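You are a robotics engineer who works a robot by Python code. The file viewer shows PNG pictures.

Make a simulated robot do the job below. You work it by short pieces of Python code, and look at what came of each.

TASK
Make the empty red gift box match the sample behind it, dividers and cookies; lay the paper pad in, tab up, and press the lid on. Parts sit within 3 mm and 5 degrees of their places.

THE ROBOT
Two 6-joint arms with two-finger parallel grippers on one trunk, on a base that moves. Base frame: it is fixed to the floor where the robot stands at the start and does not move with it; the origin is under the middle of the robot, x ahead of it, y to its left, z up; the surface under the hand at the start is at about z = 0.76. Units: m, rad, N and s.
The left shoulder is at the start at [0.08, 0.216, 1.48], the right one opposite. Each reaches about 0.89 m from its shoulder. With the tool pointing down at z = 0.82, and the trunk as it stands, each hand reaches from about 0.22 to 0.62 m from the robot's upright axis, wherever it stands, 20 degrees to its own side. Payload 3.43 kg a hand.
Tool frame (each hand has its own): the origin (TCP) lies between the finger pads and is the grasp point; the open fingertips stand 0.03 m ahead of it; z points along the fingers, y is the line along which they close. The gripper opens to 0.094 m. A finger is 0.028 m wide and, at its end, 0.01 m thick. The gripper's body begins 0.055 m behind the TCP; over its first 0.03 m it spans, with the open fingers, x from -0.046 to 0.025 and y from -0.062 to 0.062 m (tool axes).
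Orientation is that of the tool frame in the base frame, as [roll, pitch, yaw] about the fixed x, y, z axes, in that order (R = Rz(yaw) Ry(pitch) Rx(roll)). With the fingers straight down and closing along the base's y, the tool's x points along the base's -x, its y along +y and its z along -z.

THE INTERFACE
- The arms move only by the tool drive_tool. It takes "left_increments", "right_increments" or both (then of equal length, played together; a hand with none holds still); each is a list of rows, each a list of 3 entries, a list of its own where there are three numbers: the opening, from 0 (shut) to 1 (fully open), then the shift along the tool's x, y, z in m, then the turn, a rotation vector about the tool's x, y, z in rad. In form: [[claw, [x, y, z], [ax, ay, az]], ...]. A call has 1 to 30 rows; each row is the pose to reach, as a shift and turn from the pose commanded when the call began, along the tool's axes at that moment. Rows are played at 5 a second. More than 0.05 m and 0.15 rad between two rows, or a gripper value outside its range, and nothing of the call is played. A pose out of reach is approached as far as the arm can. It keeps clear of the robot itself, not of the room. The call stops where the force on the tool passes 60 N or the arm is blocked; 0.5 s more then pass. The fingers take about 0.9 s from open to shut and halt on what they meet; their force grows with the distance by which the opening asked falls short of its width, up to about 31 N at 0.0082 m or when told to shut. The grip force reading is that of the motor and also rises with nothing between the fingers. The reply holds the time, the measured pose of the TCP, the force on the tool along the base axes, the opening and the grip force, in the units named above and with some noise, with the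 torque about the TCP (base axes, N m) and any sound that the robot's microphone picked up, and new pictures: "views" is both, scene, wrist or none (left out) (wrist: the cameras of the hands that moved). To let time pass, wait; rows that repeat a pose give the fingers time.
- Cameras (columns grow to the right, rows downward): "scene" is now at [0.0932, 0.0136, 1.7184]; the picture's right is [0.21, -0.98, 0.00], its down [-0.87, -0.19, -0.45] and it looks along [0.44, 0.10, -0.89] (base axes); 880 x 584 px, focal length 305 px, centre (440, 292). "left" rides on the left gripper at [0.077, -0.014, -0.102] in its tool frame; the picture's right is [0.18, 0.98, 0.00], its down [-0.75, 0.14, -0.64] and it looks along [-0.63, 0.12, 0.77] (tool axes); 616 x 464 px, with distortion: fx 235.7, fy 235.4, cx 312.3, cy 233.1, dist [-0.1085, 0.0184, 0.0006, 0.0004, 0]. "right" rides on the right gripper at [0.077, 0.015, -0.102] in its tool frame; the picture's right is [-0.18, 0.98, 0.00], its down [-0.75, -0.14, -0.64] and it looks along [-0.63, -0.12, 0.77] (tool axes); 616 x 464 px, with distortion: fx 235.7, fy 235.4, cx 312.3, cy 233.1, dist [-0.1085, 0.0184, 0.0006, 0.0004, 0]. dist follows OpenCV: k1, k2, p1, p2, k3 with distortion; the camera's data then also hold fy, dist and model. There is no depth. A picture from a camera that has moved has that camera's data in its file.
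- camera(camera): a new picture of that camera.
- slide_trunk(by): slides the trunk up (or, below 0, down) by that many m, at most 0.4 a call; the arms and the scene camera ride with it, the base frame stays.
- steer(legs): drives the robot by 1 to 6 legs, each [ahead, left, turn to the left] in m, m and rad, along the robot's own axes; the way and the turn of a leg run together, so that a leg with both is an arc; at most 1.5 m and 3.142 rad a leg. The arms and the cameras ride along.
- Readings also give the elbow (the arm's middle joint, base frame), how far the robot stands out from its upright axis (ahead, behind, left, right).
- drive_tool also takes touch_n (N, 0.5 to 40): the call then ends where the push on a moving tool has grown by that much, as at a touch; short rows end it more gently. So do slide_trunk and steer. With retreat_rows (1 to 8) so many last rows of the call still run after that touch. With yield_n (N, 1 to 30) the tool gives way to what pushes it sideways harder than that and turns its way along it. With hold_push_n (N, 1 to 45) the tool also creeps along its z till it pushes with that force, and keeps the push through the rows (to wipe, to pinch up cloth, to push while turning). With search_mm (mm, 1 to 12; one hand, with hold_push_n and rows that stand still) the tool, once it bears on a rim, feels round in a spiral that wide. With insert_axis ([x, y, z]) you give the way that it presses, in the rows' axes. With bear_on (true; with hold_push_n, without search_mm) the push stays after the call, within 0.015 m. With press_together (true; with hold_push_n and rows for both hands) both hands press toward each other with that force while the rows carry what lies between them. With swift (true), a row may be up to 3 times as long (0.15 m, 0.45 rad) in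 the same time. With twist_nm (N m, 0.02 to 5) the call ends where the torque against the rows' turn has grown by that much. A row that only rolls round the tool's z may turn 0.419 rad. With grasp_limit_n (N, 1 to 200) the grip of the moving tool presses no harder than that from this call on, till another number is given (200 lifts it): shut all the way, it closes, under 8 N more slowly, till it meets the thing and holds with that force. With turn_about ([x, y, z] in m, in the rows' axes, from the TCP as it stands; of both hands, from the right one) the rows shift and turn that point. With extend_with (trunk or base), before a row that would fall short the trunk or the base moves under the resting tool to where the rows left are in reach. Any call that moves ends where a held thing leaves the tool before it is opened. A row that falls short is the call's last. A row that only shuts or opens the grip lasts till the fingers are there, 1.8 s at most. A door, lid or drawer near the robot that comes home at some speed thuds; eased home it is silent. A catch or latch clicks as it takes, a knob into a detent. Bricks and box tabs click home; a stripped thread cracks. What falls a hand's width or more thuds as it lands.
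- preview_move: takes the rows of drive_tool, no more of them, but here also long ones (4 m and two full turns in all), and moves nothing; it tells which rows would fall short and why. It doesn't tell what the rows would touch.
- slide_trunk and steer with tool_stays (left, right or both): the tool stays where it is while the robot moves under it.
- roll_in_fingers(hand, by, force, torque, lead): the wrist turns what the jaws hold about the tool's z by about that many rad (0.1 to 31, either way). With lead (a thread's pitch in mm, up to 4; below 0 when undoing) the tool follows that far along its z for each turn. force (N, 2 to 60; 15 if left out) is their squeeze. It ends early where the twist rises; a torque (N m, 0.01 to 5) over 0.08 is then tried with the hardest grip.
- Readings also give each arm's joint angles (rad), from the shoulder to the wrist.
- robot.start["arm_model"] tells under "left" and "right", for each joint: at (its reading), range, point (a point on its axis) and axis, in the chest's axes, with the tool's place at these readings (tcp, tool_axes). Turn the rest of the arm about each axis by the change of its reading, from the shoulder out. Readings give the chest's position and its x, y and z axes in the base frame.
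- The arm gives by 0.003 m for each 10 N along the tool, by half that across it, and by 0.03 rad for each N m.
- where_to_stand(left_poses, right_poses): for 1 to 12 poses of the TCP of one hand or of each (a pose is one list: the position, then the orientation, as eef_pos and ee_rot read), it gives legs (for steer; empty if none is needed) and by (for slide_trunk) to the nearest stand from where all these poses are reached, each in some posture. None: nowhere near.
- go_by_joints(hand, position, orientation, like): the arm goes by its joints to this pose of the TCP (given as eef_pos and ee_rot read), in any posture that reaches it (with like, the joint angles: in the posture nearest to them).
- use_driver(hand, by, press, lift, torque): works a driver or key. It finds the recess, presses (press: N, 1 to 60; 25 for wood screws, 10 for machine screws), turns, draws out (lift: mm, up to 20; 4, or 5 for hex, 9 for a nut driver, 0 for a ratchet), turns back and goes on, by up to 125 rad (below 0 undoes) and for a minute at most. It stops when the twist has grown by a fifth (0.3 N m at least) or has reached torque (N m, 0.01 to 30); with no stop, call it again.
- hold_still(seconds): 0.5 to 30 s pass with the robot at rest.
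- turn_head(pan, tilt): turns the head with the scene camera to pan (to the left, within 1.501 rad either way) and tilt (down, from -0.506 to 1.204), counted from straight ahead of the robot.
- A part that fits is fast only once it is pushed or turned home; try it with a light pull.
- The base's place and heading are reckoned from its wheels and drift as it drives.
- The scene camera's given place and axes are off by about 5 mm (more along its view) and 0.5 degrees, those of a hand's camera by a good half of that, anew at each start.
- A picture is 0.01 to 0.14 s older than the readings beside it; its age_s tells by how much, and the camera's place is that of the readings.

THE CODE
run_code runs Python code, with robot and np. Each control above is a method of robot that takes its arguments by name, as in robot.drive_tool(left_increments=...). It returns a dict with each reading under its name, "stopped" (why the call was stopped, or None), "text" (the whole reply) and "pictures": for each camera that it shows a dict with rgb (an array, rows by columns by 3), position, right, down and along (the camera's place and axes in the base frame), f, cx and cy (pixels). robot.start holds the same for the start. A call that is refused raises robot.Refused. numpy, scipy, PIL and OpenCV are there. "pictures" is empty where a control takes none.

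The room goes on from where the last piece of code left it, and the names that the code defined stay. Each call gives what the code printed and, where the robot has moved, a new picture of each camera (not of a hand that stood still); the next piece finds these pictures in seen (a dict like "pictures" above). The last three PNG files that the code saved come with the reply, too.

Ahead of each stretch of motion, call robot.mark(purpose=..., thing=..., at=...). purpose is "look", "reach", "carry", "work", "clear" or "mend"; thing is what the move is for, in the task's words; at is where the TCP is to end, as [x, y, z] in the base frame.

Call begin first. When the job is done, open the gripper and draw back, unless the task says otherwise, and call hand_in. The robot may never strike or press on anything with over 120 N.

Request:
begin()

```text
The code runs in /workdir/runs/start0.
time: 0.0
left_eef_pos: [0.4962, 0.2486, 1.0184]
left_ee_rot: [3.141, -0.001, -3.141]
left_wrist_force: [0.6, 0.2, 0.6]
left_ft_torque: [0.0, -0.01, -0.02]
left_opening: 0.0937
left_gripper_force: 0.1
left_joint angles: [0.077, 0.206, 0.0, 1.77, 0.0, -1.976, -0.077]
left_elbow: [0.1906, 0.2241, 1.1337]
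right_eef_pos: [0.4897, -0.1668, 0.9858]
right_ee_rot: [-3.141, 0.003, -3.14]
right_wrist_force: [-0.1, -0.3, -0.2]
right_ft_torque: [0.01, -0.01, -0.01]
right_opening: 0.0941
right_gripper_force: 0.1
right_joint angles: [-0.119, 0.171, 0.0, 1.707, 0.0, -1.878, 0.119]
right_elbow: [0.1779, -0.2038, 1.1299]
trunk travel left (down, up): [-0.811, 0.029]
robot x, y, heading: [0.0028, 0.001, 0.0]
stands out: [0.542, 0.332, 0.31, 0.304]
chest position: [0.0004, 0.0, 1.479]
chest axes: [[1.0, 0.0, -0.0002], [0.0, 1.0, 0.0], [0.0002, 0.0, 1.0]]
head pan, tilt: [0.213, 1.107]
at 0 s; pictures: scene, right, left
```

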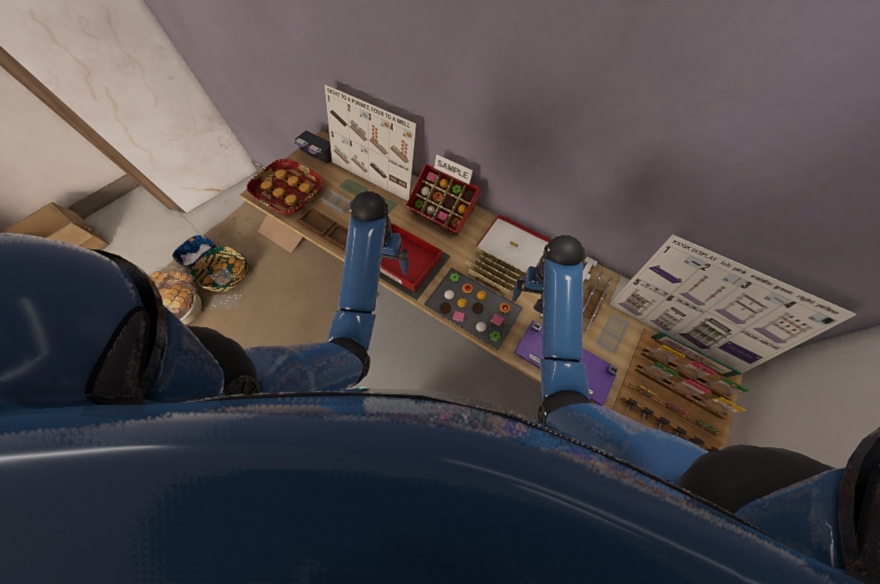

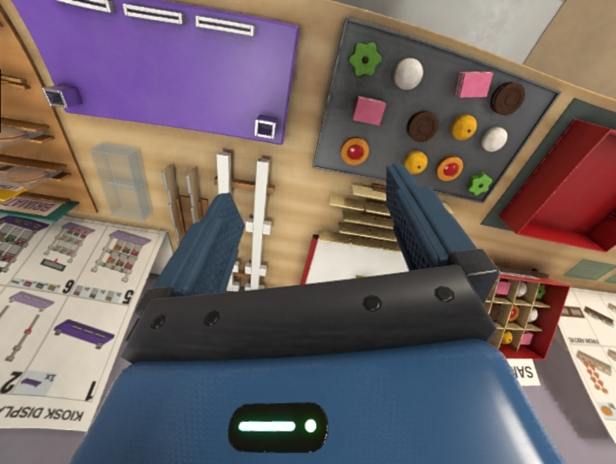

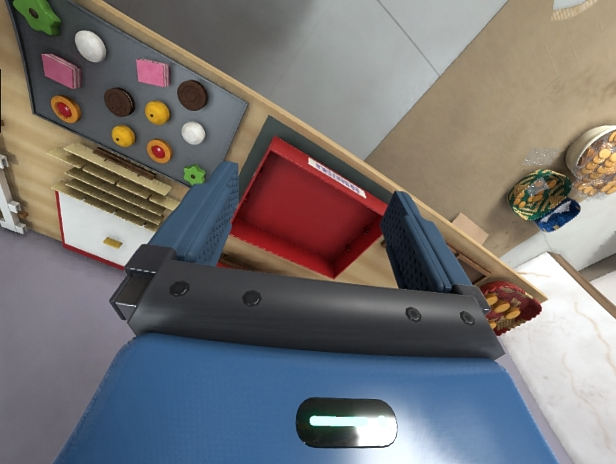

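```python
from PIL import Image
import cv2, json
print(robot.start.keys())
for k,v in robot.start['pictures'].items():
    print(k,{a:(b if a!='rgb' else b.shape) for a,b in v.items()})
print(robot.start['arm_model'])
def crop(p,box,s,name):
    im=Image.fromarray(p['rgb'] if isinstance(p,dict) else p).crop(box)
    im=im.resize((int(im.width*s),int(im.height*s)),Image.BICUBIC); im.save(name)
P=robot.start['pictures']
crop(P['scene'],(360,130,620,360),5,'a.png')
crop(P['right'],(290,0,616,400),3.5,'b.png')
crop(P['left'],(0,0,420,300),3.2,'c.png')
```

```text
dict_keys(['stopped', 'text', 'time', 'left_eef_pos', 'left_ee_rot', 'left_wrist_force', 'left_ft_torque', 'left_opening', 'left_gripper_force', 'left_joint angles', 'left_elbow', 'right_eef_pos', 'right_ee_rot', 'right_wrist_force', 'right_ft_torque', 'right_opening', 'right_gripper_force', 'right_joint angles', 'right_elbow', 'trunk travel left (down, up)', 'robot x, y, heading', 'stands out', 'chest position', 'chest axes', 'head pan, tilt', 'pictures', 'arm_model'])
scene {'position': array([0.0932, 0.0136, 1.7184]), 'right': array([ 0.2119, -0.9773,  0.    ]), 'down': array([-0.8736, -0.1894, -0.4483]), 'along': array([ 0.4381,  0.095 , -0.8939]), 'f': 304.9, 'cx': 440.0, 'cy': 292.0, 'age_s': 0.019, 'rgb': (584, 880, 3)}
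right {'position': array([ 0.4117, -0.1522,  1.0861]), 'right': array([1.825e-01, 9.833e-01, 2.000e-04]), 'down': array([ 0.7527, -0.1398,  0.6433]), 'along': array([ 0.6325, -0.1172, -0.7656]), 'f': 235.7, 'cx': 312.3, 'cy': 233.1, 'fy': 235.4, 'dist': array([-0.1085,  0.0184,  0.0006,  0.0004,  0.    ]), 'model': 'radial', 'age_s': 0.042, 'rgb': (464, 616, 3)}
left {'position': array([0.4181, 0.236 , 1.1199]), 'right': array([-1.851e-01,  9.827e-01, -2.000e-04]), 'down': array([0.7541, 0.1422, 0.6412]), 'along': array([ 0.6301,  0.1185, -0.7674]), 'f': 235.7, 'cx': 312.3, 'cy': 233.1, 'fy': 235.4, 'dist': array([-0.1085,  0.0184,  0.0006,  0.0004,  0.    ]), 'model': 'radial', 'age_s': 0.044, 'rgb': (464, 616, 3)}
{'left': {'at': [0.07767, 0.2056, 0.0, 1.76994, 0.0, -1.97589, -0.07767], 'range': [[-1.8675, 1.8675], [-1.15192, 2.16421], [0.0, 0.0], [0.03491, 2.56563], [-2.86234, 2.86234], [-2.00713, 2.00713], [-3.00197, 3.00197]], 'point': [[0.0797, 0.2156, 0.1021], [0.0797, 0.2156, 0.0002], [0.1018, 0.2173, -0.1062], [0.1897, 0.2242, -0.347], [0.2973, 0.2325, -0.3409], [0.4952, 0.2479, -0.2558], [0.4952, 0.2479, -0.3258]], 'axis': [[-0.0002, 0.0, 1.0], [0.0775, -0.997, 0.0], [0.0, 0.0, 0.0], [0.0775, -0.997, 0.0], [-0.9163, -0.0713, -0.3941], [0.0775, -0.997, 0.0], [-0.0001, -0.0001, 1.0]], 'slides': [False, False, False, False, False, False, False], 'tcp': [0.4952, 0.2479, -0.4608], 'tool_axes': [[-1.0, 0.0, -0.0001], [0.0, 1.0, 0.0001], [0.0001, 0.0001, -1.0]]}, 'right': {'at': [-0.11938, 0.17157, 0.0, 1.70763, -0.0007, -1.8778, 0.11781], 'range': [[-1.8675, 1.8675], [-1.15192, 2.16421], [0.0, 0.0], [0.03491, 2.56563], [-2.86234, 2.86234], [-2.00713, 2.00713], [-3.00197, 3.00197]], 'point': [[0.0797, -0.2157, 0.1021], [0.0797, -0.2157, 0.0002], [0.0981, -0.2134, -0.1069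], [0.1774, -0.2039, -0.3506], [0.2847, -0.1911, -0.355], [0.489, -0.1665, -0.2894], [0.4891, -0.1666, -0.3594]], 'axis': [[0.0002, 0.0, -1.0], [0.1191, -0.9929, 0.0], [0.0, 0.0, 0.0], [0.1191, -0.9929, 0.0], [0.946, 0.1135, 0.3037], [0.1189, -0.9929, 0.0007], [0.0017, -0.0005, -1.0]], 'slides': [False, False, False, False, False, False, False], 'tcp': [0.4893, -0.1666, -0.4944], 'tool_axes': [[-1.0, -0.0013, -0.0017], [-0.0013, 1.0, -0.0005], [0.0017, -0.0005, -1.0]]}}
at 0 s; pictures: a.png, b.png, c.png
```

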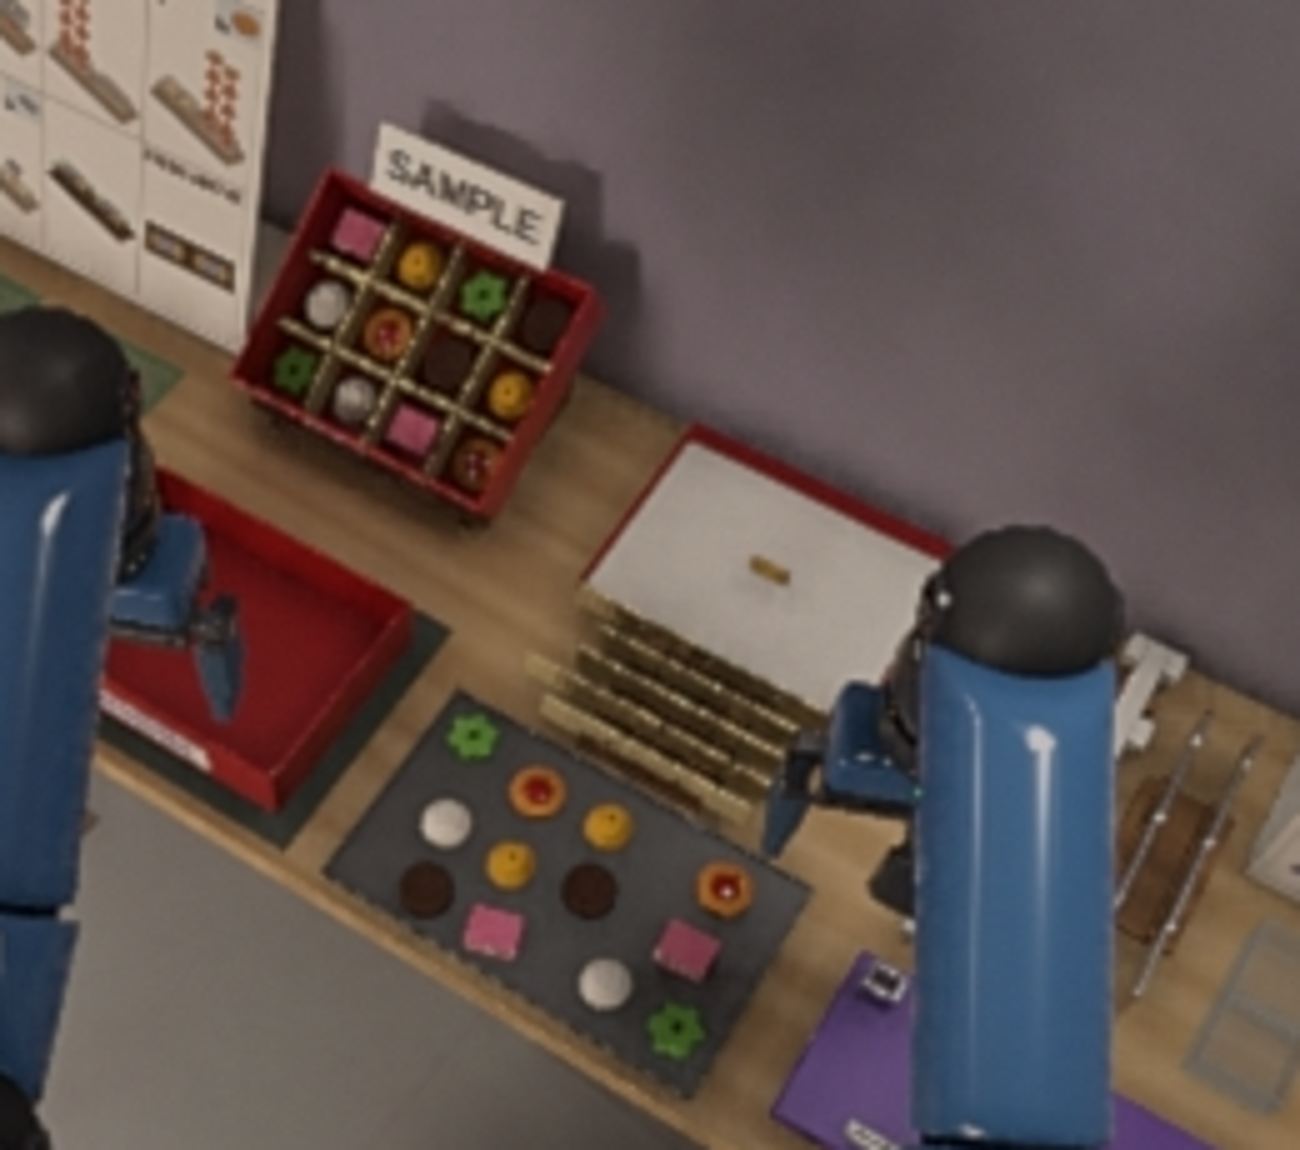

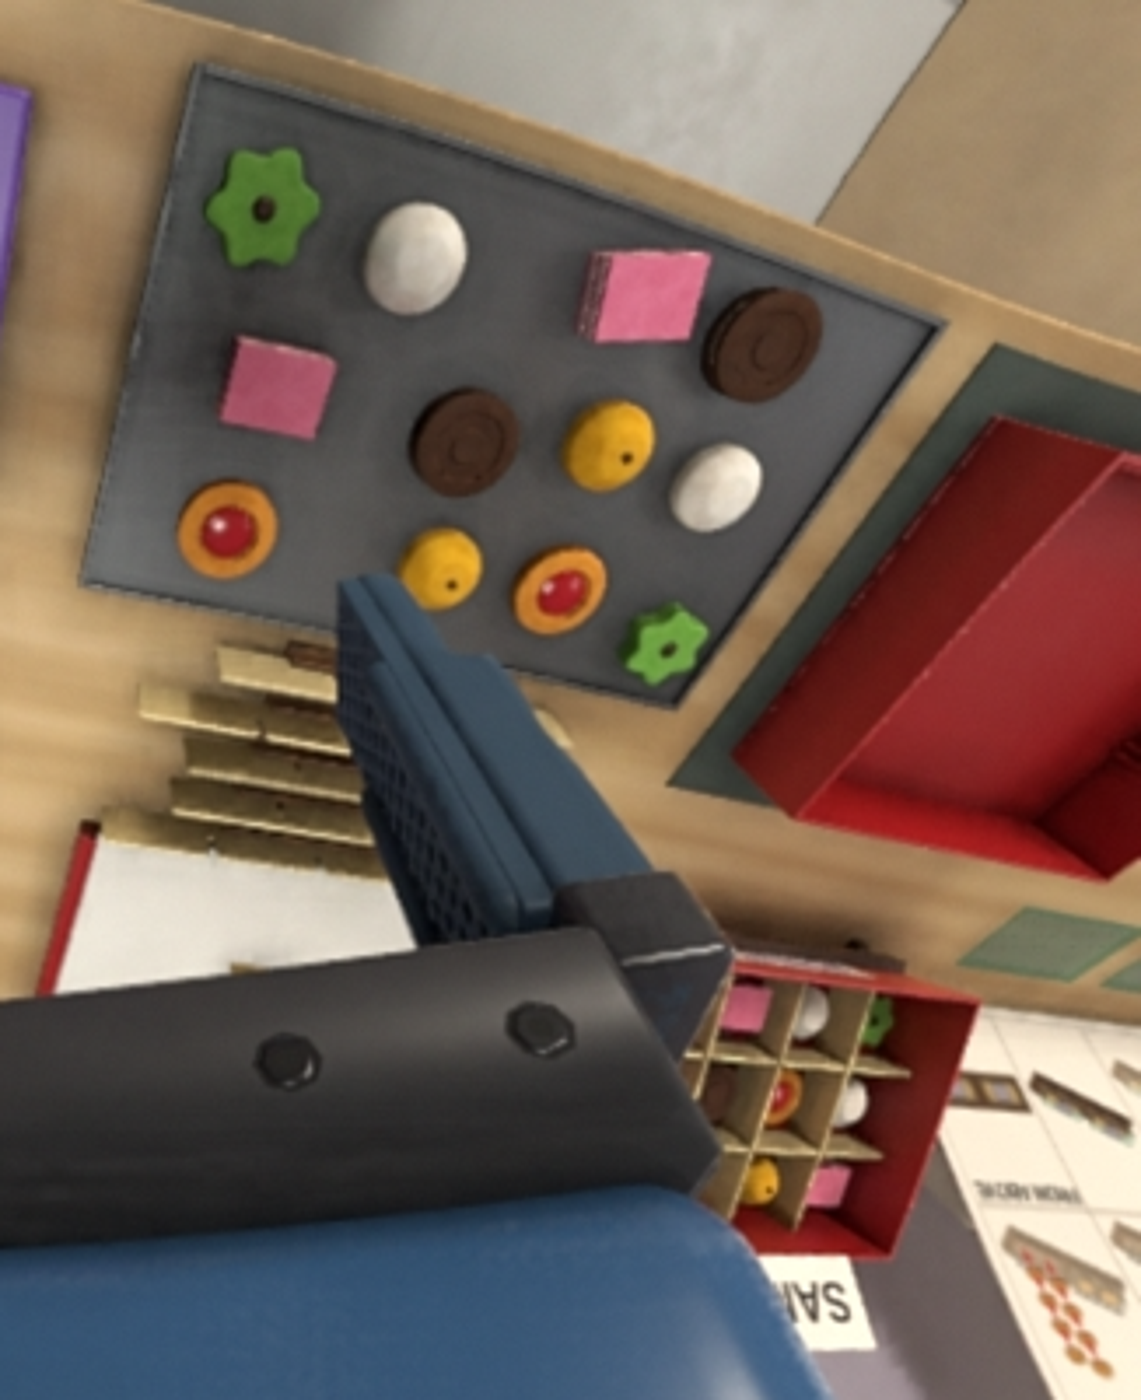

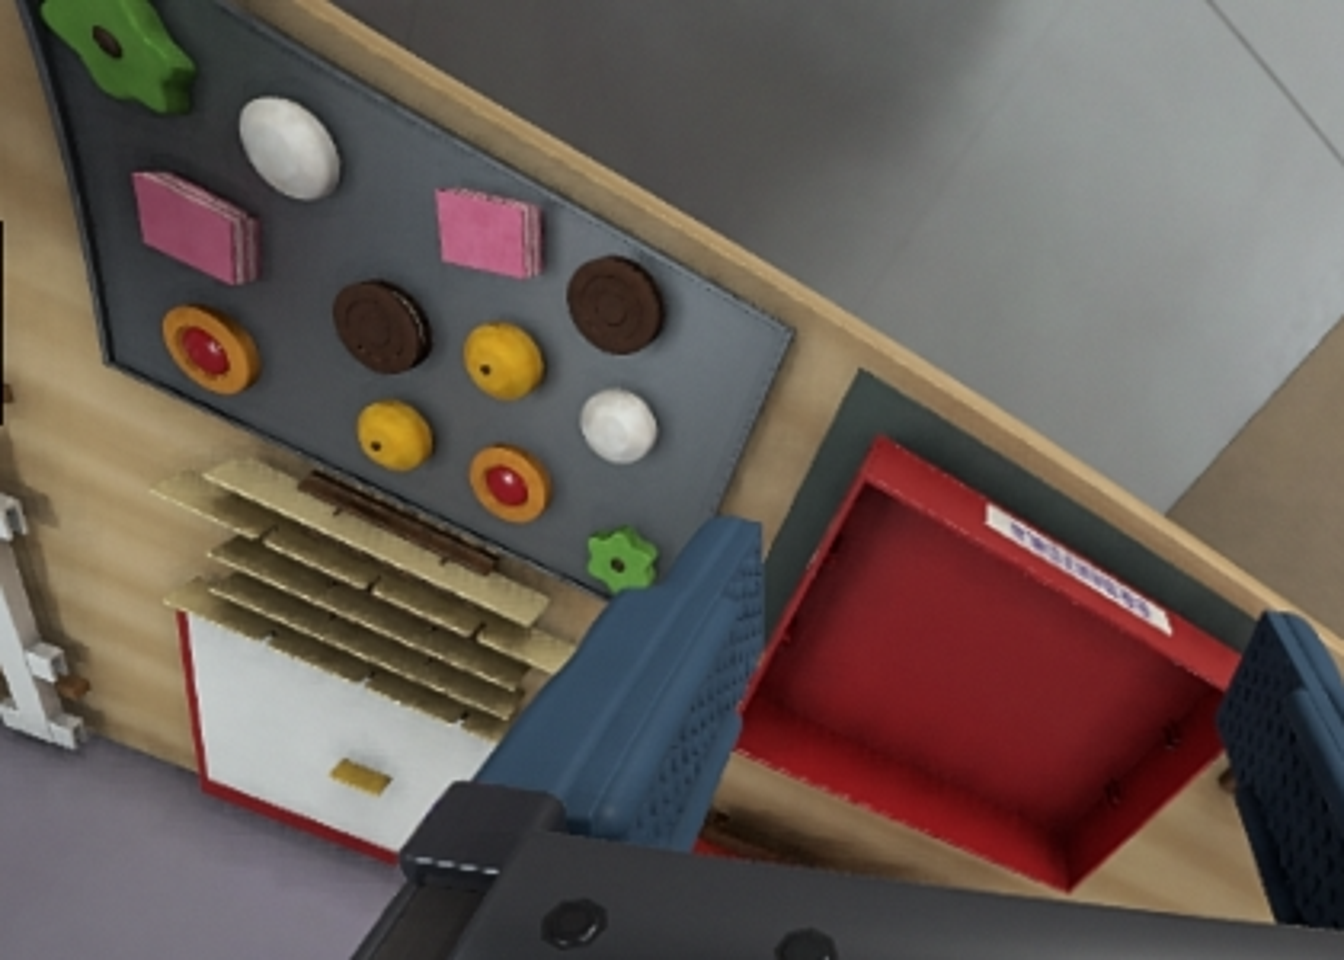

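```python
from scipy.spatial.transform import Rotation as Rot
from scipy.optimize import least_squares
def avgpic(cam,n=6):
    ps=[robot.camera(camera=cam)['pictures'][cam] for _ in range(n)]
    p=dict(ps[-1]); p['rgb']=np.clip(np.mean([q['rgb'].astype(float) for q in ps],0),0,255).astype(np.uint8)
    for k in ['position','right','down','along']: p[k]=np.mean([q[k] for q in ps],0)
    return p
def camR(p):
    M=np.array([p['right'],p['down'],p['along']],float)
    u,s,vt=np.linalg.svd(M); return u@vt
def proj(p,X):
    X=np.asarray(X,float); c=(X-p['position'])@camR(p).T
    x=c[...,0]/c[...,2]; y=c[...,1]/c[...,2]
    if 'dist' in p:
        k1,k2,p1,p2,k3=p['dist']; r2=x*x+y*y; g=1+k1*r2+k2*r2*r2+k3*r2**3
        x,y=x*g+2*p1*x*y+p2*(r2+2*x*x), y*g+p1*(r2+2*y*y)+2*p2*x*y
    return np.stack([p['f']*x+p['cx'],p.get('fy',p['f'])*y+p['cy']],-1)
def ray(p,uv):
    x=(uv[0]-p['cx'])/p['f']; y=(uv[1]-p['cy'])/p.get('fy',p['f'])
    if 'dist' in p:
        k1,k2,p1,p2,k3=p['dist']; xd,yd=x,y
        for _ in range(50):
            r2=x*x+y*y; g=1+k1*r2+k2*r2*r2+k3*r2**3
            x,y=(xd-2*p1*x*y-p2*(r2+2*x*x))/g,(yd-p1*(r2+2*y*y)-2*p2*x*y)/g
    d=camR(p).T@np.array([x,y,1]); return d/np.linalg.norm(d)
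def hit(p,uv,z):
    d=ray(p,uv); return p['position']+d*(z-p['position'][2])/d[2]
def tri(obs):
    A=np.zeros((3,3)); b=np.zeros(3)
    for p,uv in obs:
        d=ray(p,uv); M=np.eye(3)-np.outer(d,d); A+=M; b+=M@p['position']
    X=np.linalg.solve(A,b); return X,[np.round(proj(p,X)-uv,1) for p,uv in obs]
np.set_printoptions(precision=4,suppress=True,linewidth=160)
S0=avgpic('scene',10); L0=avgpic('left',10); R0=avgpic('right',10)
# cookies
obs={'jam1':((360+724/5,130+888/5),(290+228/3.5,530/3.5),(205/3.2,350/3.2)),
'jam2':((360+537/5,130+790/5),(290+561/3.5,592/3.5),(508/3.2,484/3.2)),
'star1':((360+676/5,130+1028/5),(290+264/3.5,208/3.5),(107/3.2,40/3.2)),
'star2':((360+473/5,130+736/5),(290+669/3.5,650/3.5),(618/3.2,565/3.2)),
'tray1':((360+326/5,130+874/5),(290+944/3.5,322/3.5),(795/3.2,328/3.2)),
'tray2':((360+810/5,130+886/5),(290+81/3.5,584/3.5),(106/3.2,364/3.2)),
'boxc':((360+275/5,130+775/5),(290+1122/3.5,455/3.5),(866/3.2,484/3.2)),
'mat':((360+285/5,130+848/5),(290+997/3.5,343/3.5),(861/3.2,368/3.2))}
for k,(s,r,l) in obs.items():
    s,r,l=[np.array(a)-.5 for a in (s,r,l)]
    print(k,*tri([(S0,s),(R0,r),(L0,l)]), tri([(R0,r),(L0,l)])[0])
crop(S0,(360,130,620,360),5,'a.png')
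```

```text
jam1 [ 0.5387 -0.1137  0.7757] [array([0.7, 2. ]), array([2.8, 1.4]), array([0.6, 2.8])] [ 0.5367 -0.1168  0.7721]
jam2 [0.5874 0.023  0.7729] [array([0.5, 1.7]), array([1.5, 0.8]), array([0.8, 2.8])] [0.5851 0.021  0.7712]
star1 [ 0.4326 -0.0937  0.7795] [array([0.4, 2. ]), array([3.4, 1.4]), array([0.5, 4.6])] [ 0.4299 -0.0964  0.7746]
star2 [0.621  0.0756 0.7758] [array([0.4, 1.1]), array([0.8, 0.3]), array([0.7, 2. ])] [0.6192 0.0742 0.7752]
tray1 [0.4976 0.1578 0.767 ] [array([-0.9,  1.1]), array([0.1, 0.3]), array([-1.9,  2.8])] [0.4959 0.1595 0.7646]
tray2 [ 0.5533 -0.1723  0.7718] [array([1.1, 2.3]), array([3.9, 1.7]), array([0.4, 2.8])] [ 0.5519 -0.1777  0.7659]
boxc [0.5409 0.2005 0.8145] [array([-0.7,  1.2]), array([-0.7,  2.4]), array([-1.2,  0.9])] [0.5393 0.2018 0.8128]
mat [0.5105 0.1884 0.7636] [array([-0.4,  1.7]), array([0.9, 1.4]), array([-0.9,  2.8])] [0.5082 0.1889 0.7607]
at 0 s; pictures: a.png
```

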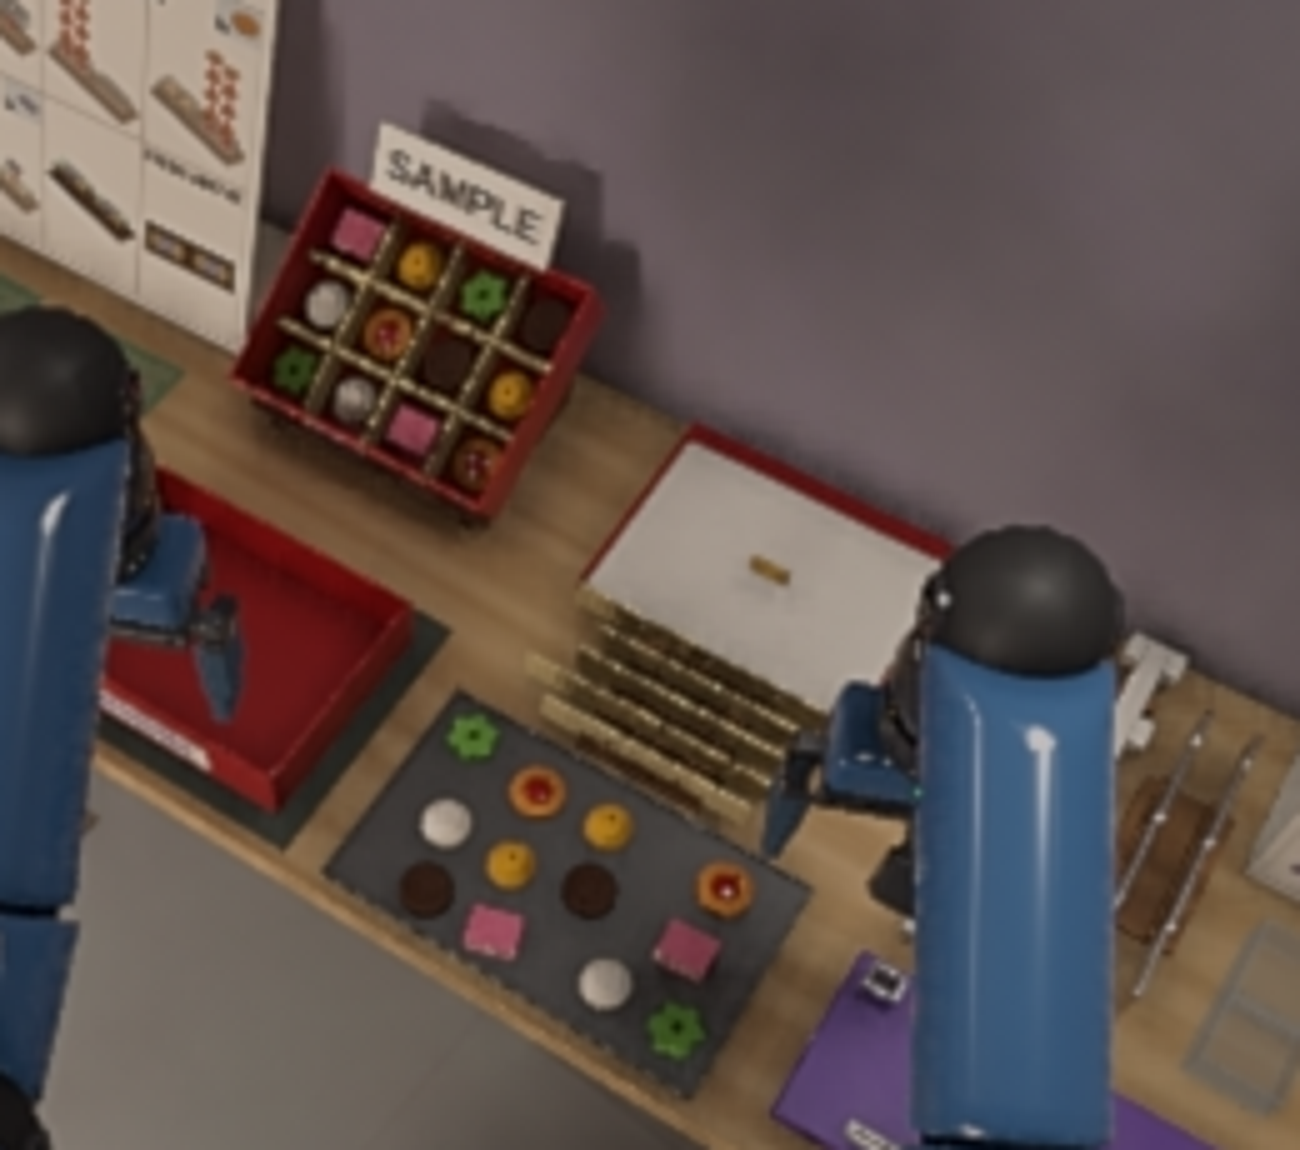

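```python
def ortho(p,c,ang,w,h,z,res=0.001,grid=0.05,name=None,interp=cv2.INTER_CUBIC):
    # image up = direction ang (table 'ahead'), right = its right
    ea=np.array([np.cos(ang),np.sin(ang),0]); er=np.array([np.sin(ang),-np.cos(ang),0])
    W,H=int(round(w/res)),int(round(h/res))
    u,v=np.meshgrid((np.arange(W)-W/2+.5)*res,(H/2-.5-np.arange(H))*res)
    X=np.array([c[0],c[1],z])+u[...,None]*er+v[...,None]*ea
    uv=proj(p,X).astype(np.float32)
    im=cv2.remap(p['rgb'],uv[...,0],uv[...,1],interp)
    cc=(X-p['position'])@camR(p).T
    im[(cc[...,2]<=0)|((cc[...,0]**2+cc[...,1]**2)>4*cc[...,2]**2)]=0
    if grid:
        im=im.copy(); ov=im.copy()
        for k in range(-40,41):
            x=int(round(W/2+k*grid/res-.5)); y=int(round(H/2+k*grid/res-.5))
            col=(255,255,0) if k==0 else (0,255,255)
            cv2.line(ov,(x,0),(x,H),col,1); cv2.line(ov,(0,y),(W,y),col,1)
        im=cv2.addWeighted(im,.7,ov,.3,0)
    if name: Image.fromarray(im).save(name)
    return im
a=hit(S0,(243,198),.76); b=hit(S0,(700/5+360,1145/5+130),.76); print(a,b,np.degrees(np.arctan2(*(a-b)[1::-1]))-90)
ang=np.arctan2(*(a-b)[1::-1])-np.pi/2
ortho(S0,(0.6,0.0),ang,1.4,1.0,.76,0.001,0.1,'a.png');
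ortho(L0,(0.6,0.1),ang,.9,.7,.76,0.0007,0.05,'b.png');
ortho(R0,(0.6,0.1),ang,.9,.7,.76,0.0007,0.05,'c.png');
```

```text
[0.8168 1.009  0.76  ] [ 0.3712 -0.1206  0.76  ] -21.528858431131198
at 0 s; pictures: a.png, b.png, c.png
```

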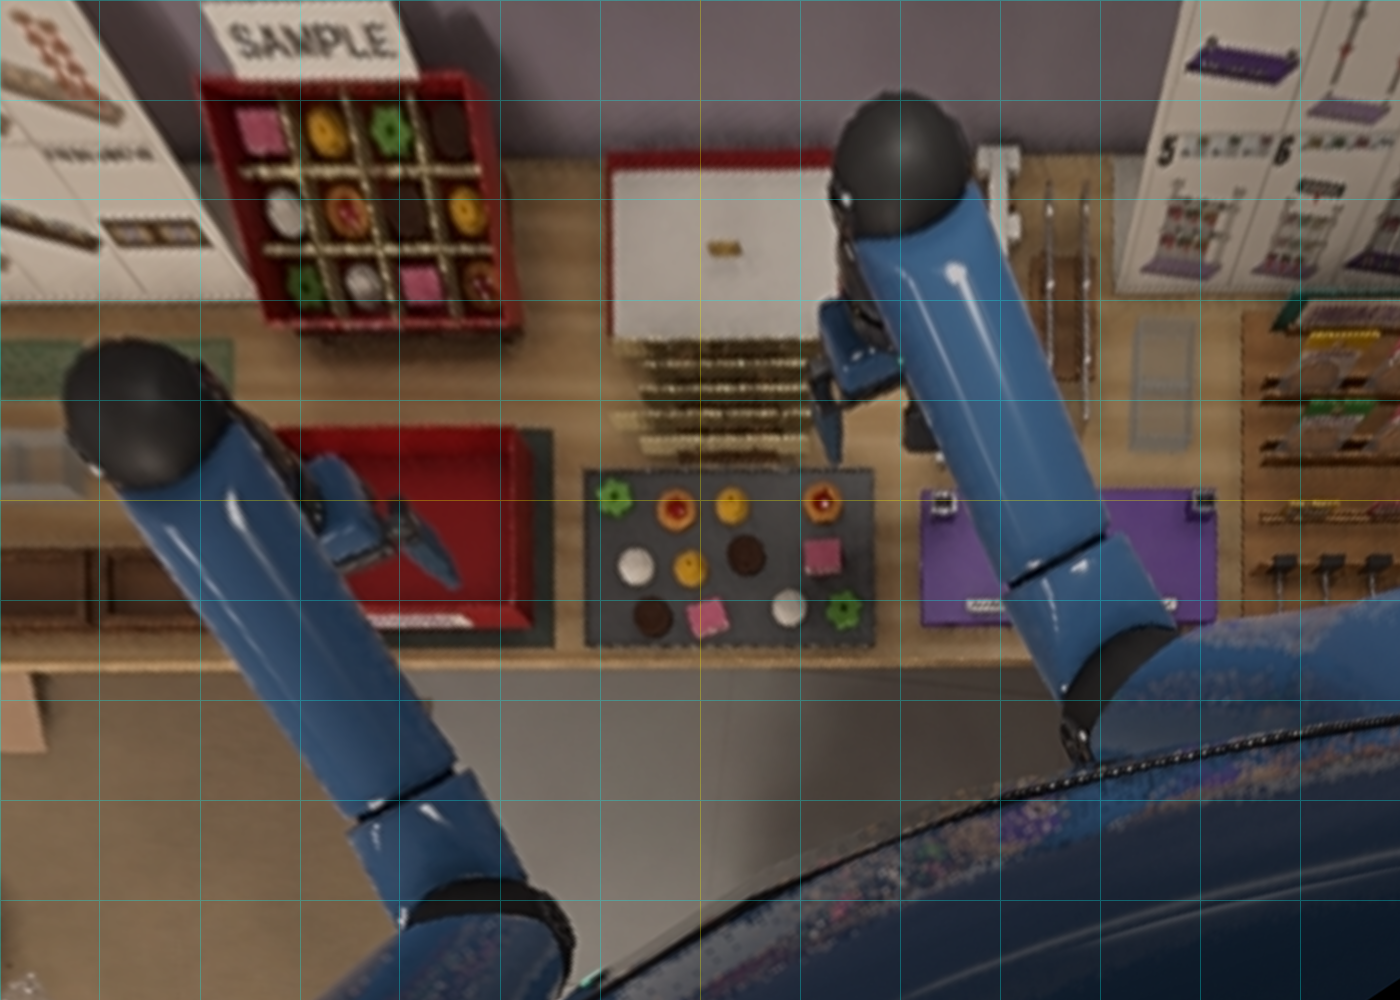

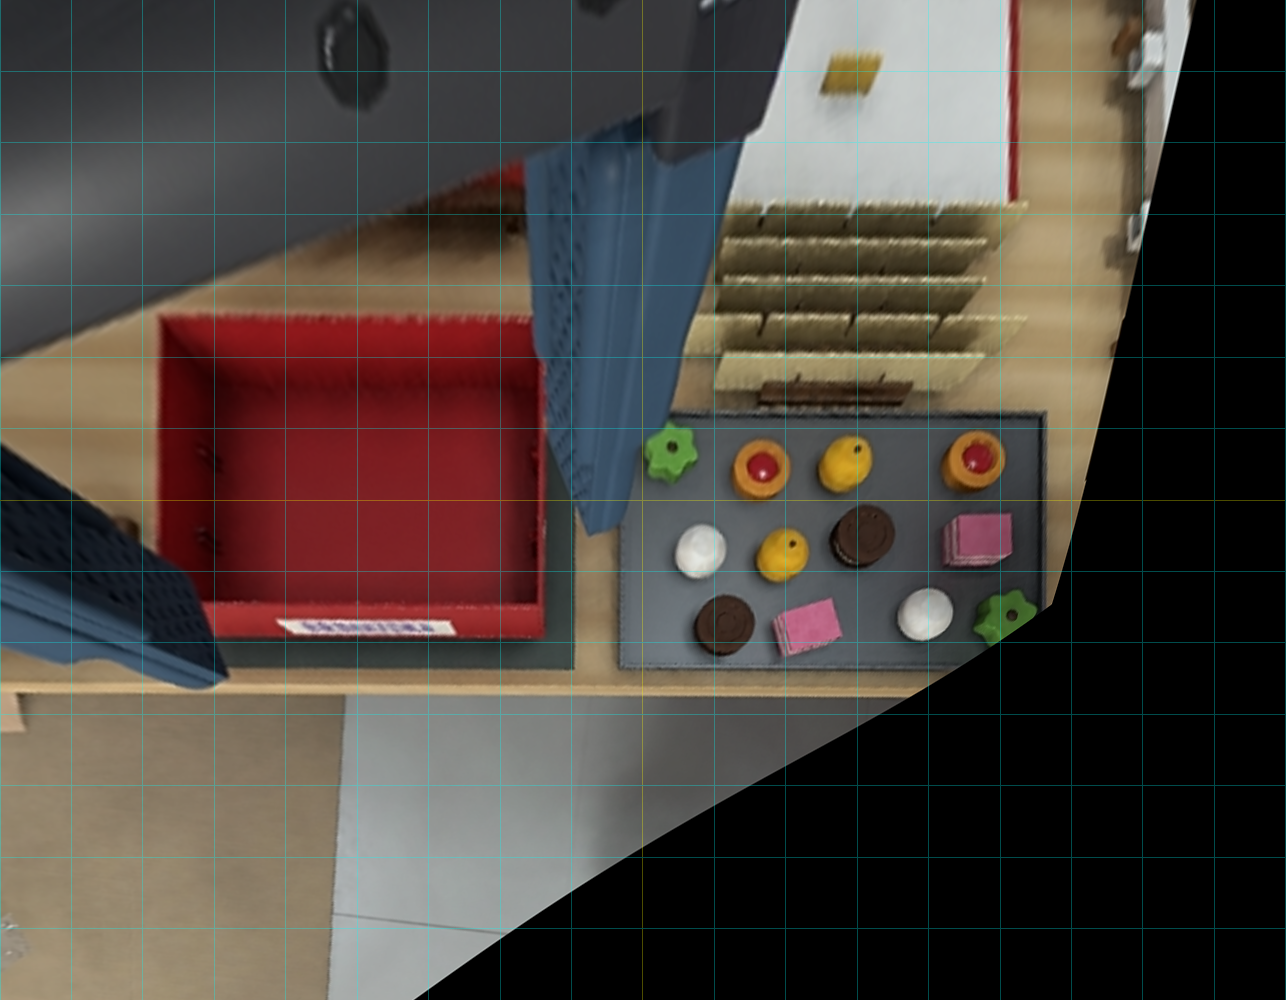

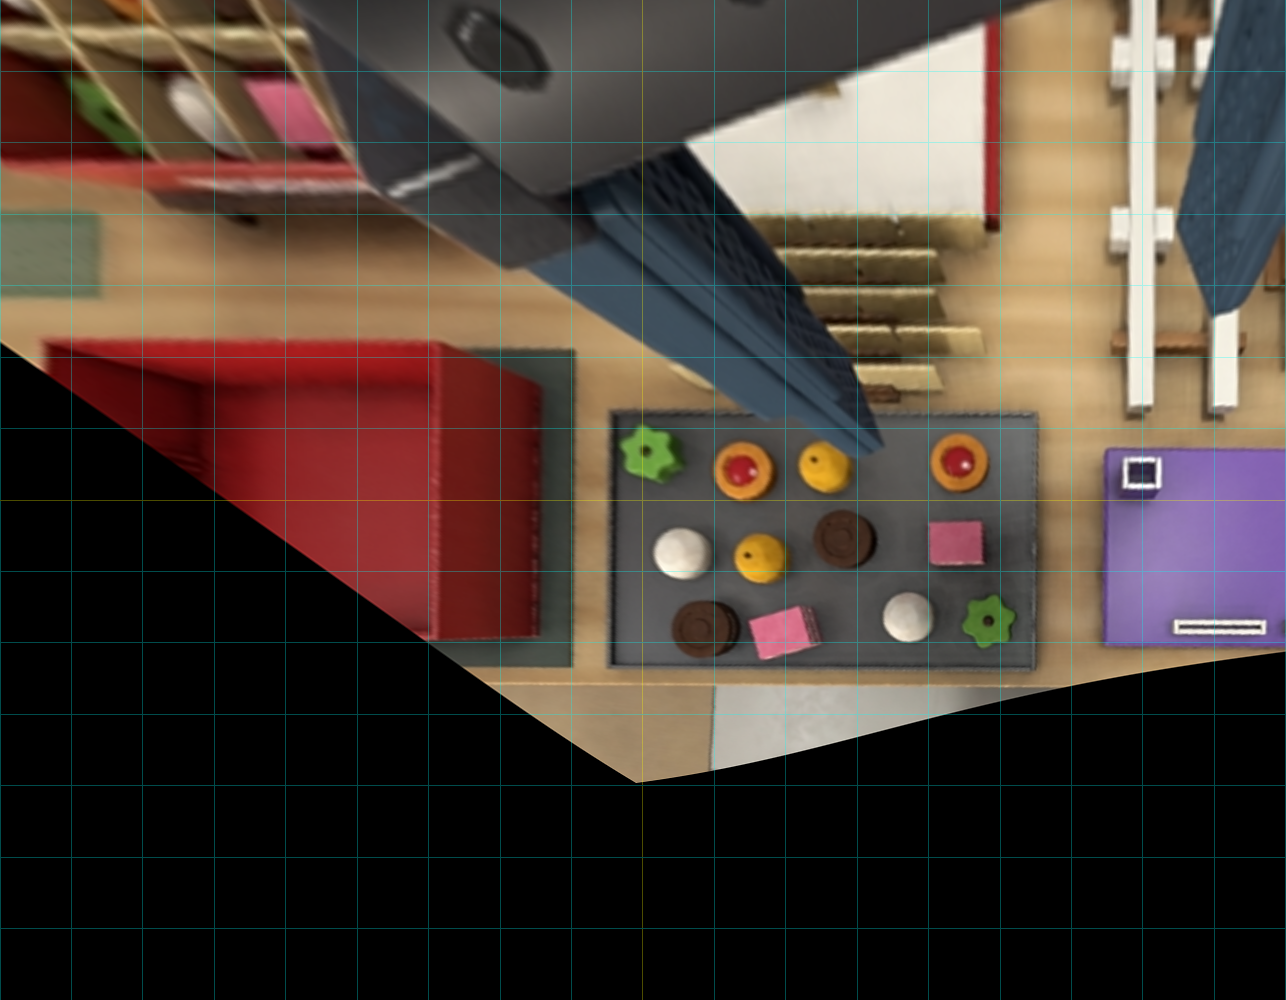

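```python
crop(L0,(30,130,200,290),7,'a.png')
crop(S0,(455,205,575,305),10,'b.png')
crop(L0,(215,120,405,290),7,'c.png')
```

```text
at 0 s; pictures: a.png, b.png, c.png
```

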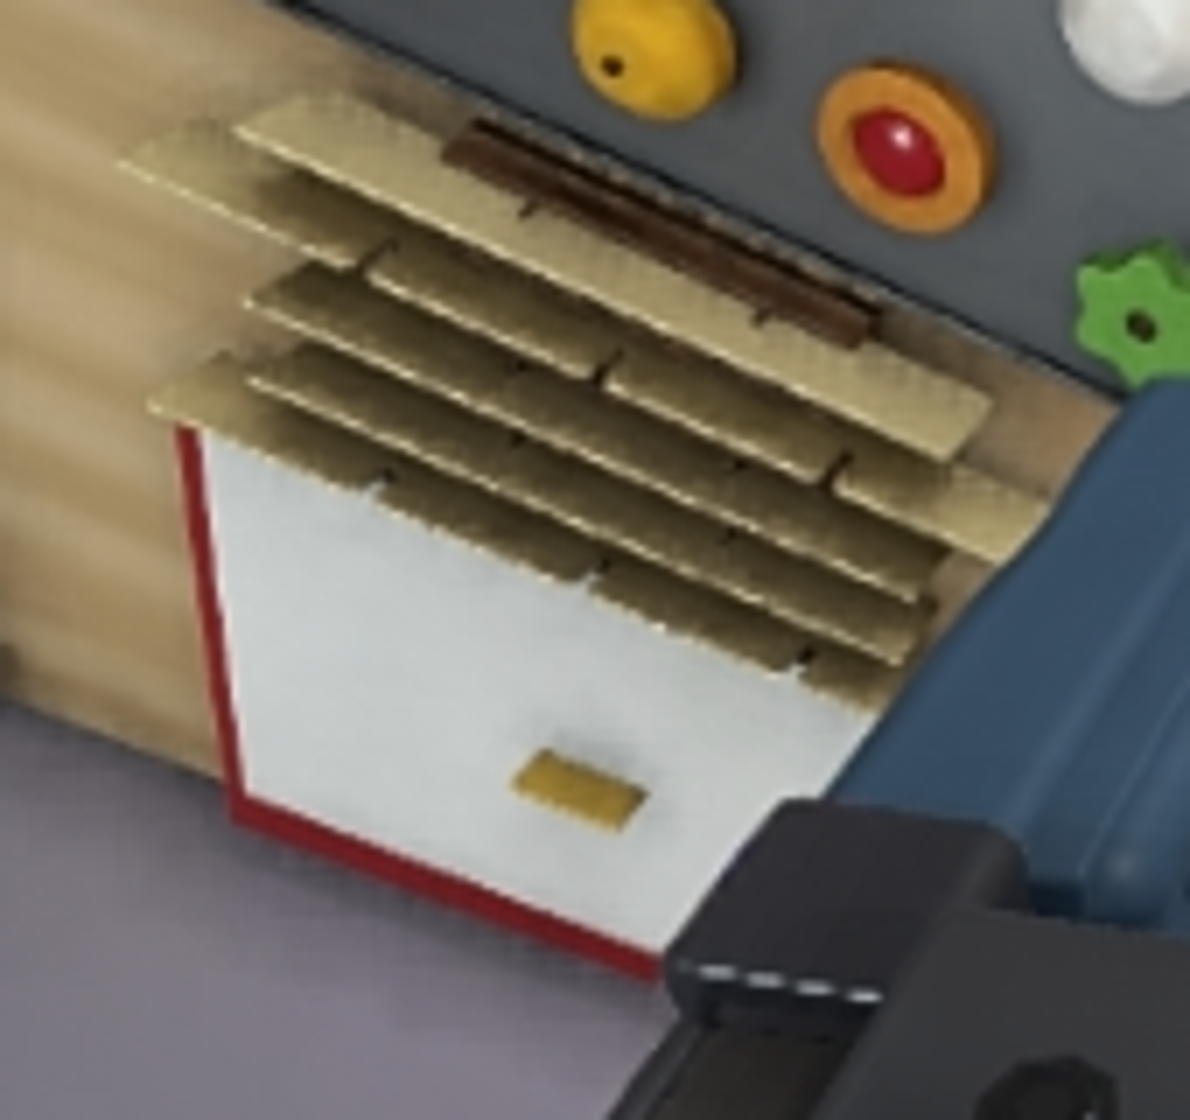

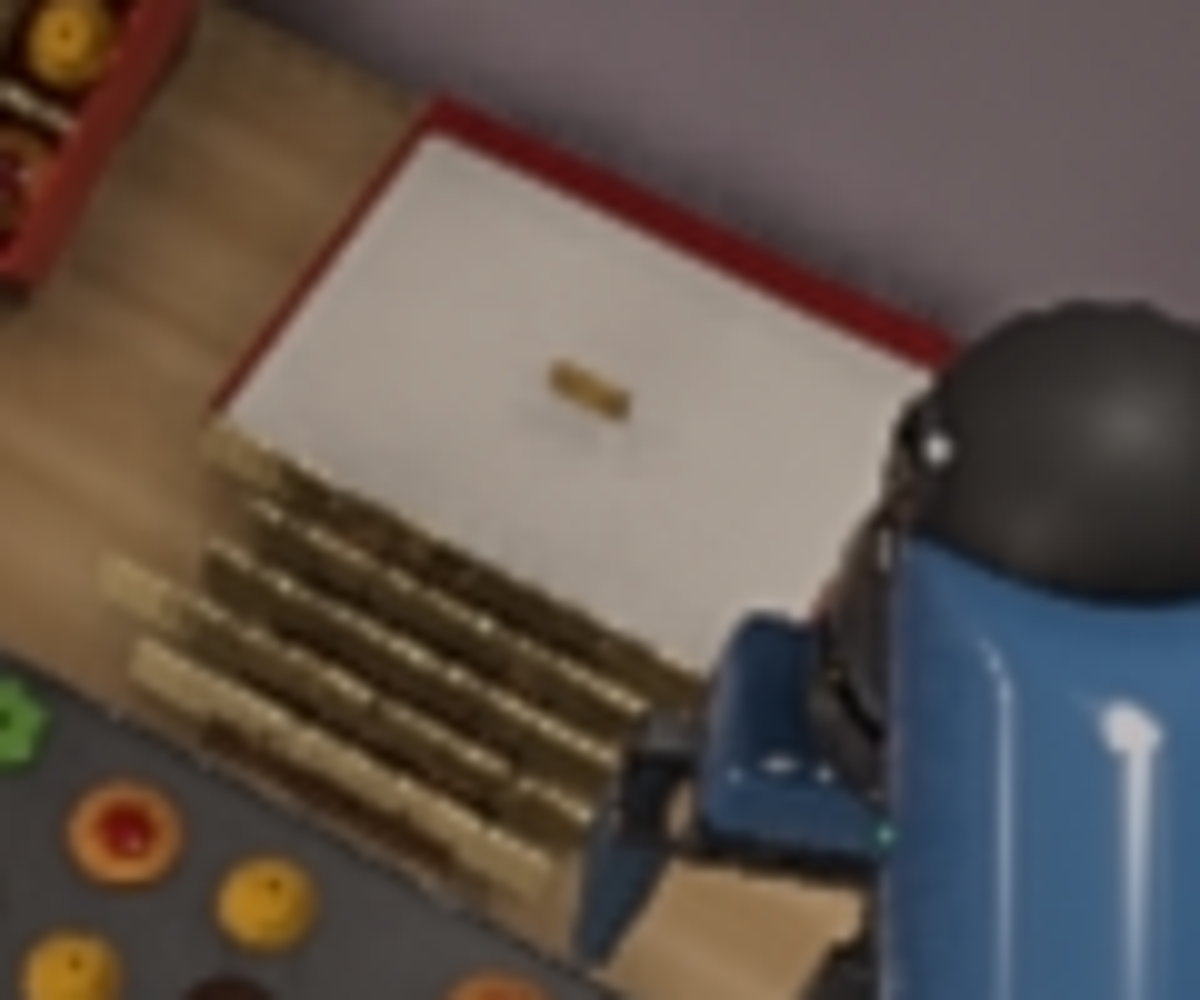

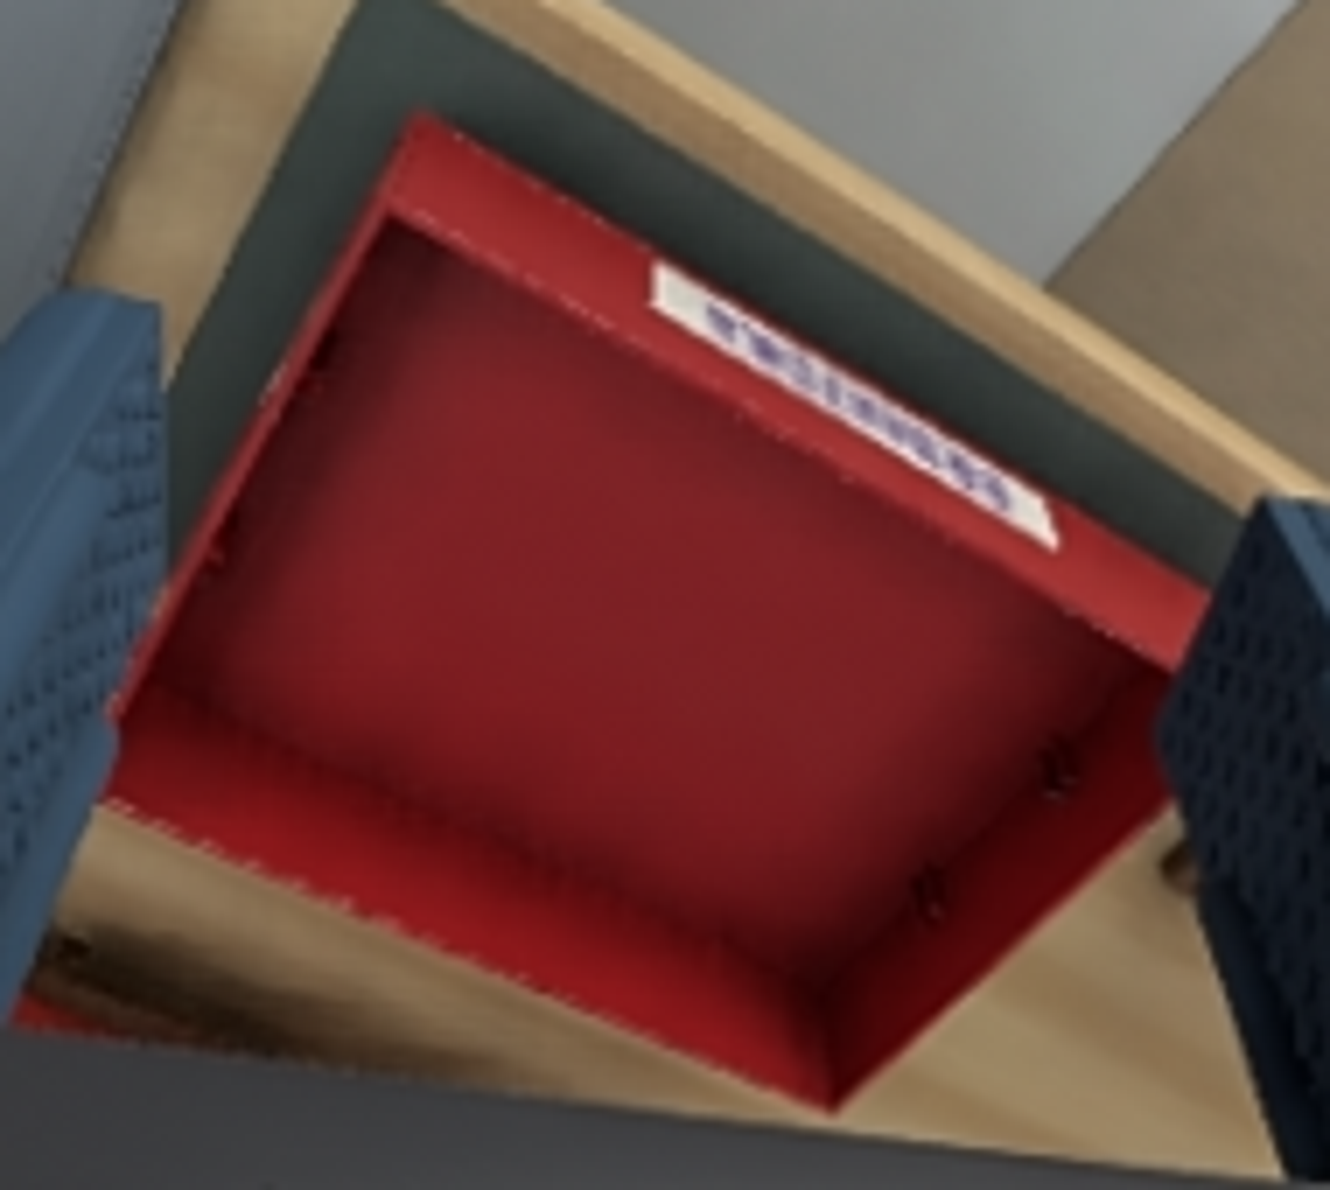

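```python
AM=robot.start['arm_model']
def fk(hand,q,chest=np.array([0,0,1.479]),CR=np.eye(3),allpts=False):
    m=AM[hand]; R=np.eye(3); t=np.zeros(3); pts=[]
    for i in range(7):
        ax=np.array(m['axis'][i],float); p=np.array(m['point'][i])
        pts.append(chest+CR@(R@p+t))
        if np.linalg.norm(ax)<.5: continue
        Ri=Rot.from_rotvec(ax/np.linalg.norm(ax)*(q[i]-m['at'][i])).as_matrix()
        t=R@(p-Ri@p)+t; R=R@Ri
    P=chest+CR@(R@np.array(m['tcp'])+t); Rt=CR@R@np.array(m['tool_axes']).T
    return (P,Rt,pts) if allpts else (P,Rt)
def ik(hand,P,Rt,q0=None,chest=np.array([0,0,1.479]),CR=np.eye(3)):
    m=AM[hand]; idx=[0,1,3,4,5,6]; rg=np.array(m['range'])[idx]
    q0=np.array(m['at'] if q0 is None else q0,float)
    def f(x):
        q=np.zeros(7); q[idx]=x; p,r=fk(hand,q,chest,CR)
        return np.r_[p-P,0.3*Rot.from_matrix(r.T@Rt).as_rotvec()]
    s=least_squares(f,np.clip(q0[idx],rg[:,0]+1e-4,rg[:,1]-1e-4),bounds=(rg[:,0],rg[:,1]))
    q=np.zeros(7); q[idx]=s.x; return q,np.linalg.norm(s.fun)
Rdown=np.diag([-1.,1,-1])
for dz in [0,-.05,-.1,-.15,-.2,-.25]:
    out=[]
    for z in [0.79,0.83,0.88,0.92]:
        ok=[d for d in np.arange(.15,.72,.01) if ik('right',np.array([.08+d,-.216,z]),Rdown,chest=np.array([0,0,1.479+dz]))[1]<3e-4]
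        out.append((z,round(min(ok),2),round(max(ok),2)) if ok else None)
    print(dz,out)
ea=np.array([np.cos(ang),np.sin(ang),0]); er=np.array([np.sin(ang),-np.cos(ang),0])
print(np.array([-.6,0,0])@ea,np.array([-.6,0,0])@er)
```

```text
0 [(0.79, np.float64(0.15), np.float64(0.48)), (0.83, np.float64(0.15), np.float64(0.52)), (0.88, np.float64(0.15), np.float64(0.55)), (0.92, np.float64(0.15), np.float64(0.58))]
-0.05 [(0.79, np.float64(0.15), np.float64(0.52)), (0.83, np.float64(0.15), np.float64(0.55)), (0.88, np.float64(0.15), np.float64(0.59)), (0.92, np.float64(0.15), np.float64(0.61))]
-0.1 [(0.79, np.float64(0.15), np.float64(0.56)), (0.83, np.float64(0.15), np.float64(0.59)), (0.88, np.float64(0.15), np.float64(0.61)), (0.92, np.float64(0.15), np.float64(0.63))]
-0.15 [(0.79, np.float64(0.15), np.float64(0.59)), (0.83, np.float64(0.15), np.float64(0.61)), (0.88, np.float64(0.15), np.float64(0.63)), (0.92, np.float64(0.51), np.float64(0.65))]
-0.2 [(0.79, np.float64(0.15), np.float64(0.62)), (0.83, np.float64(0.15), np.float64(0.63)), (0.88, np.float64(0.52), np.float64(0.65)), (0.92, np.float64(0.57), np.float64(0.66))]
-0.25 [(0.79, np.float64(0.15), np.float64(0.64)), (0.83, np.float64(0.52), np.float64(0.65)), (0.88, np.float64(0.58), np.float64(0.66)), (0.92, np.float64(0.61), np.float64(0.67))]
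-0.5581397115590259 0.2201818847698588
at 0 s; pictures: none, as the robot has not moved
```

```python
O=np.array([.6,0,0])
def toT(X): X=np.asarray(X,float); return np.stack([(X-O)@er,(X-O)@ea,X[...,2]],-1)
def frT(r,a,z): return O+r*er+a*ea+np.array([0,0,z])
for uv in [(247,268),(200,305),(300,240),(292,252),(258,230)]:
    print(uv,toT(hit(S0,uv,0.0)),toT(hit(S0,uv,0.3)),toT(hit(S0,uv,0.7)))
ortho(S0,(0.4,0.4),ang,3.0,2.0,0,0.0025,0.2,'a.png');
print(toT([.4,.4,0]))
ortho(L0,(0.4,0.4),ang,3.0,2.0,0,0.0025,0.2,'b.png');
```

```text
(247, 268) [-1.4568 -0.3175  0.    ] [-1.1722 -0.3453  0.3   ] [-0.7927 -0.3823  0.7   ]
(200, 305) [-1.4874 -0.658   0.    ] [-1.1975 -0.6263  0.3   ] [-0.8109 -0.584   0.7   ]
(300, 240) [-1.331  0.037  0.   ] [-1.0684 -0.0526  0.3   ] [-0.7182 -0.1721  0.7   ]
(292, 252) [-1.3039 -0.064   0.    ] [-1.046 -0.136  0.3  ] [-0.7021 -0.232   0.7   ]
(258, 230) [-1.6386 -0.0653  0.    ] [-1.3222 -0.1371  0.3   ] [-0.9005 -0.2328  0.7   ]
[-0.2987 -0.3328  0.    ]
at 0 s; pictures: a.png, b.png
```

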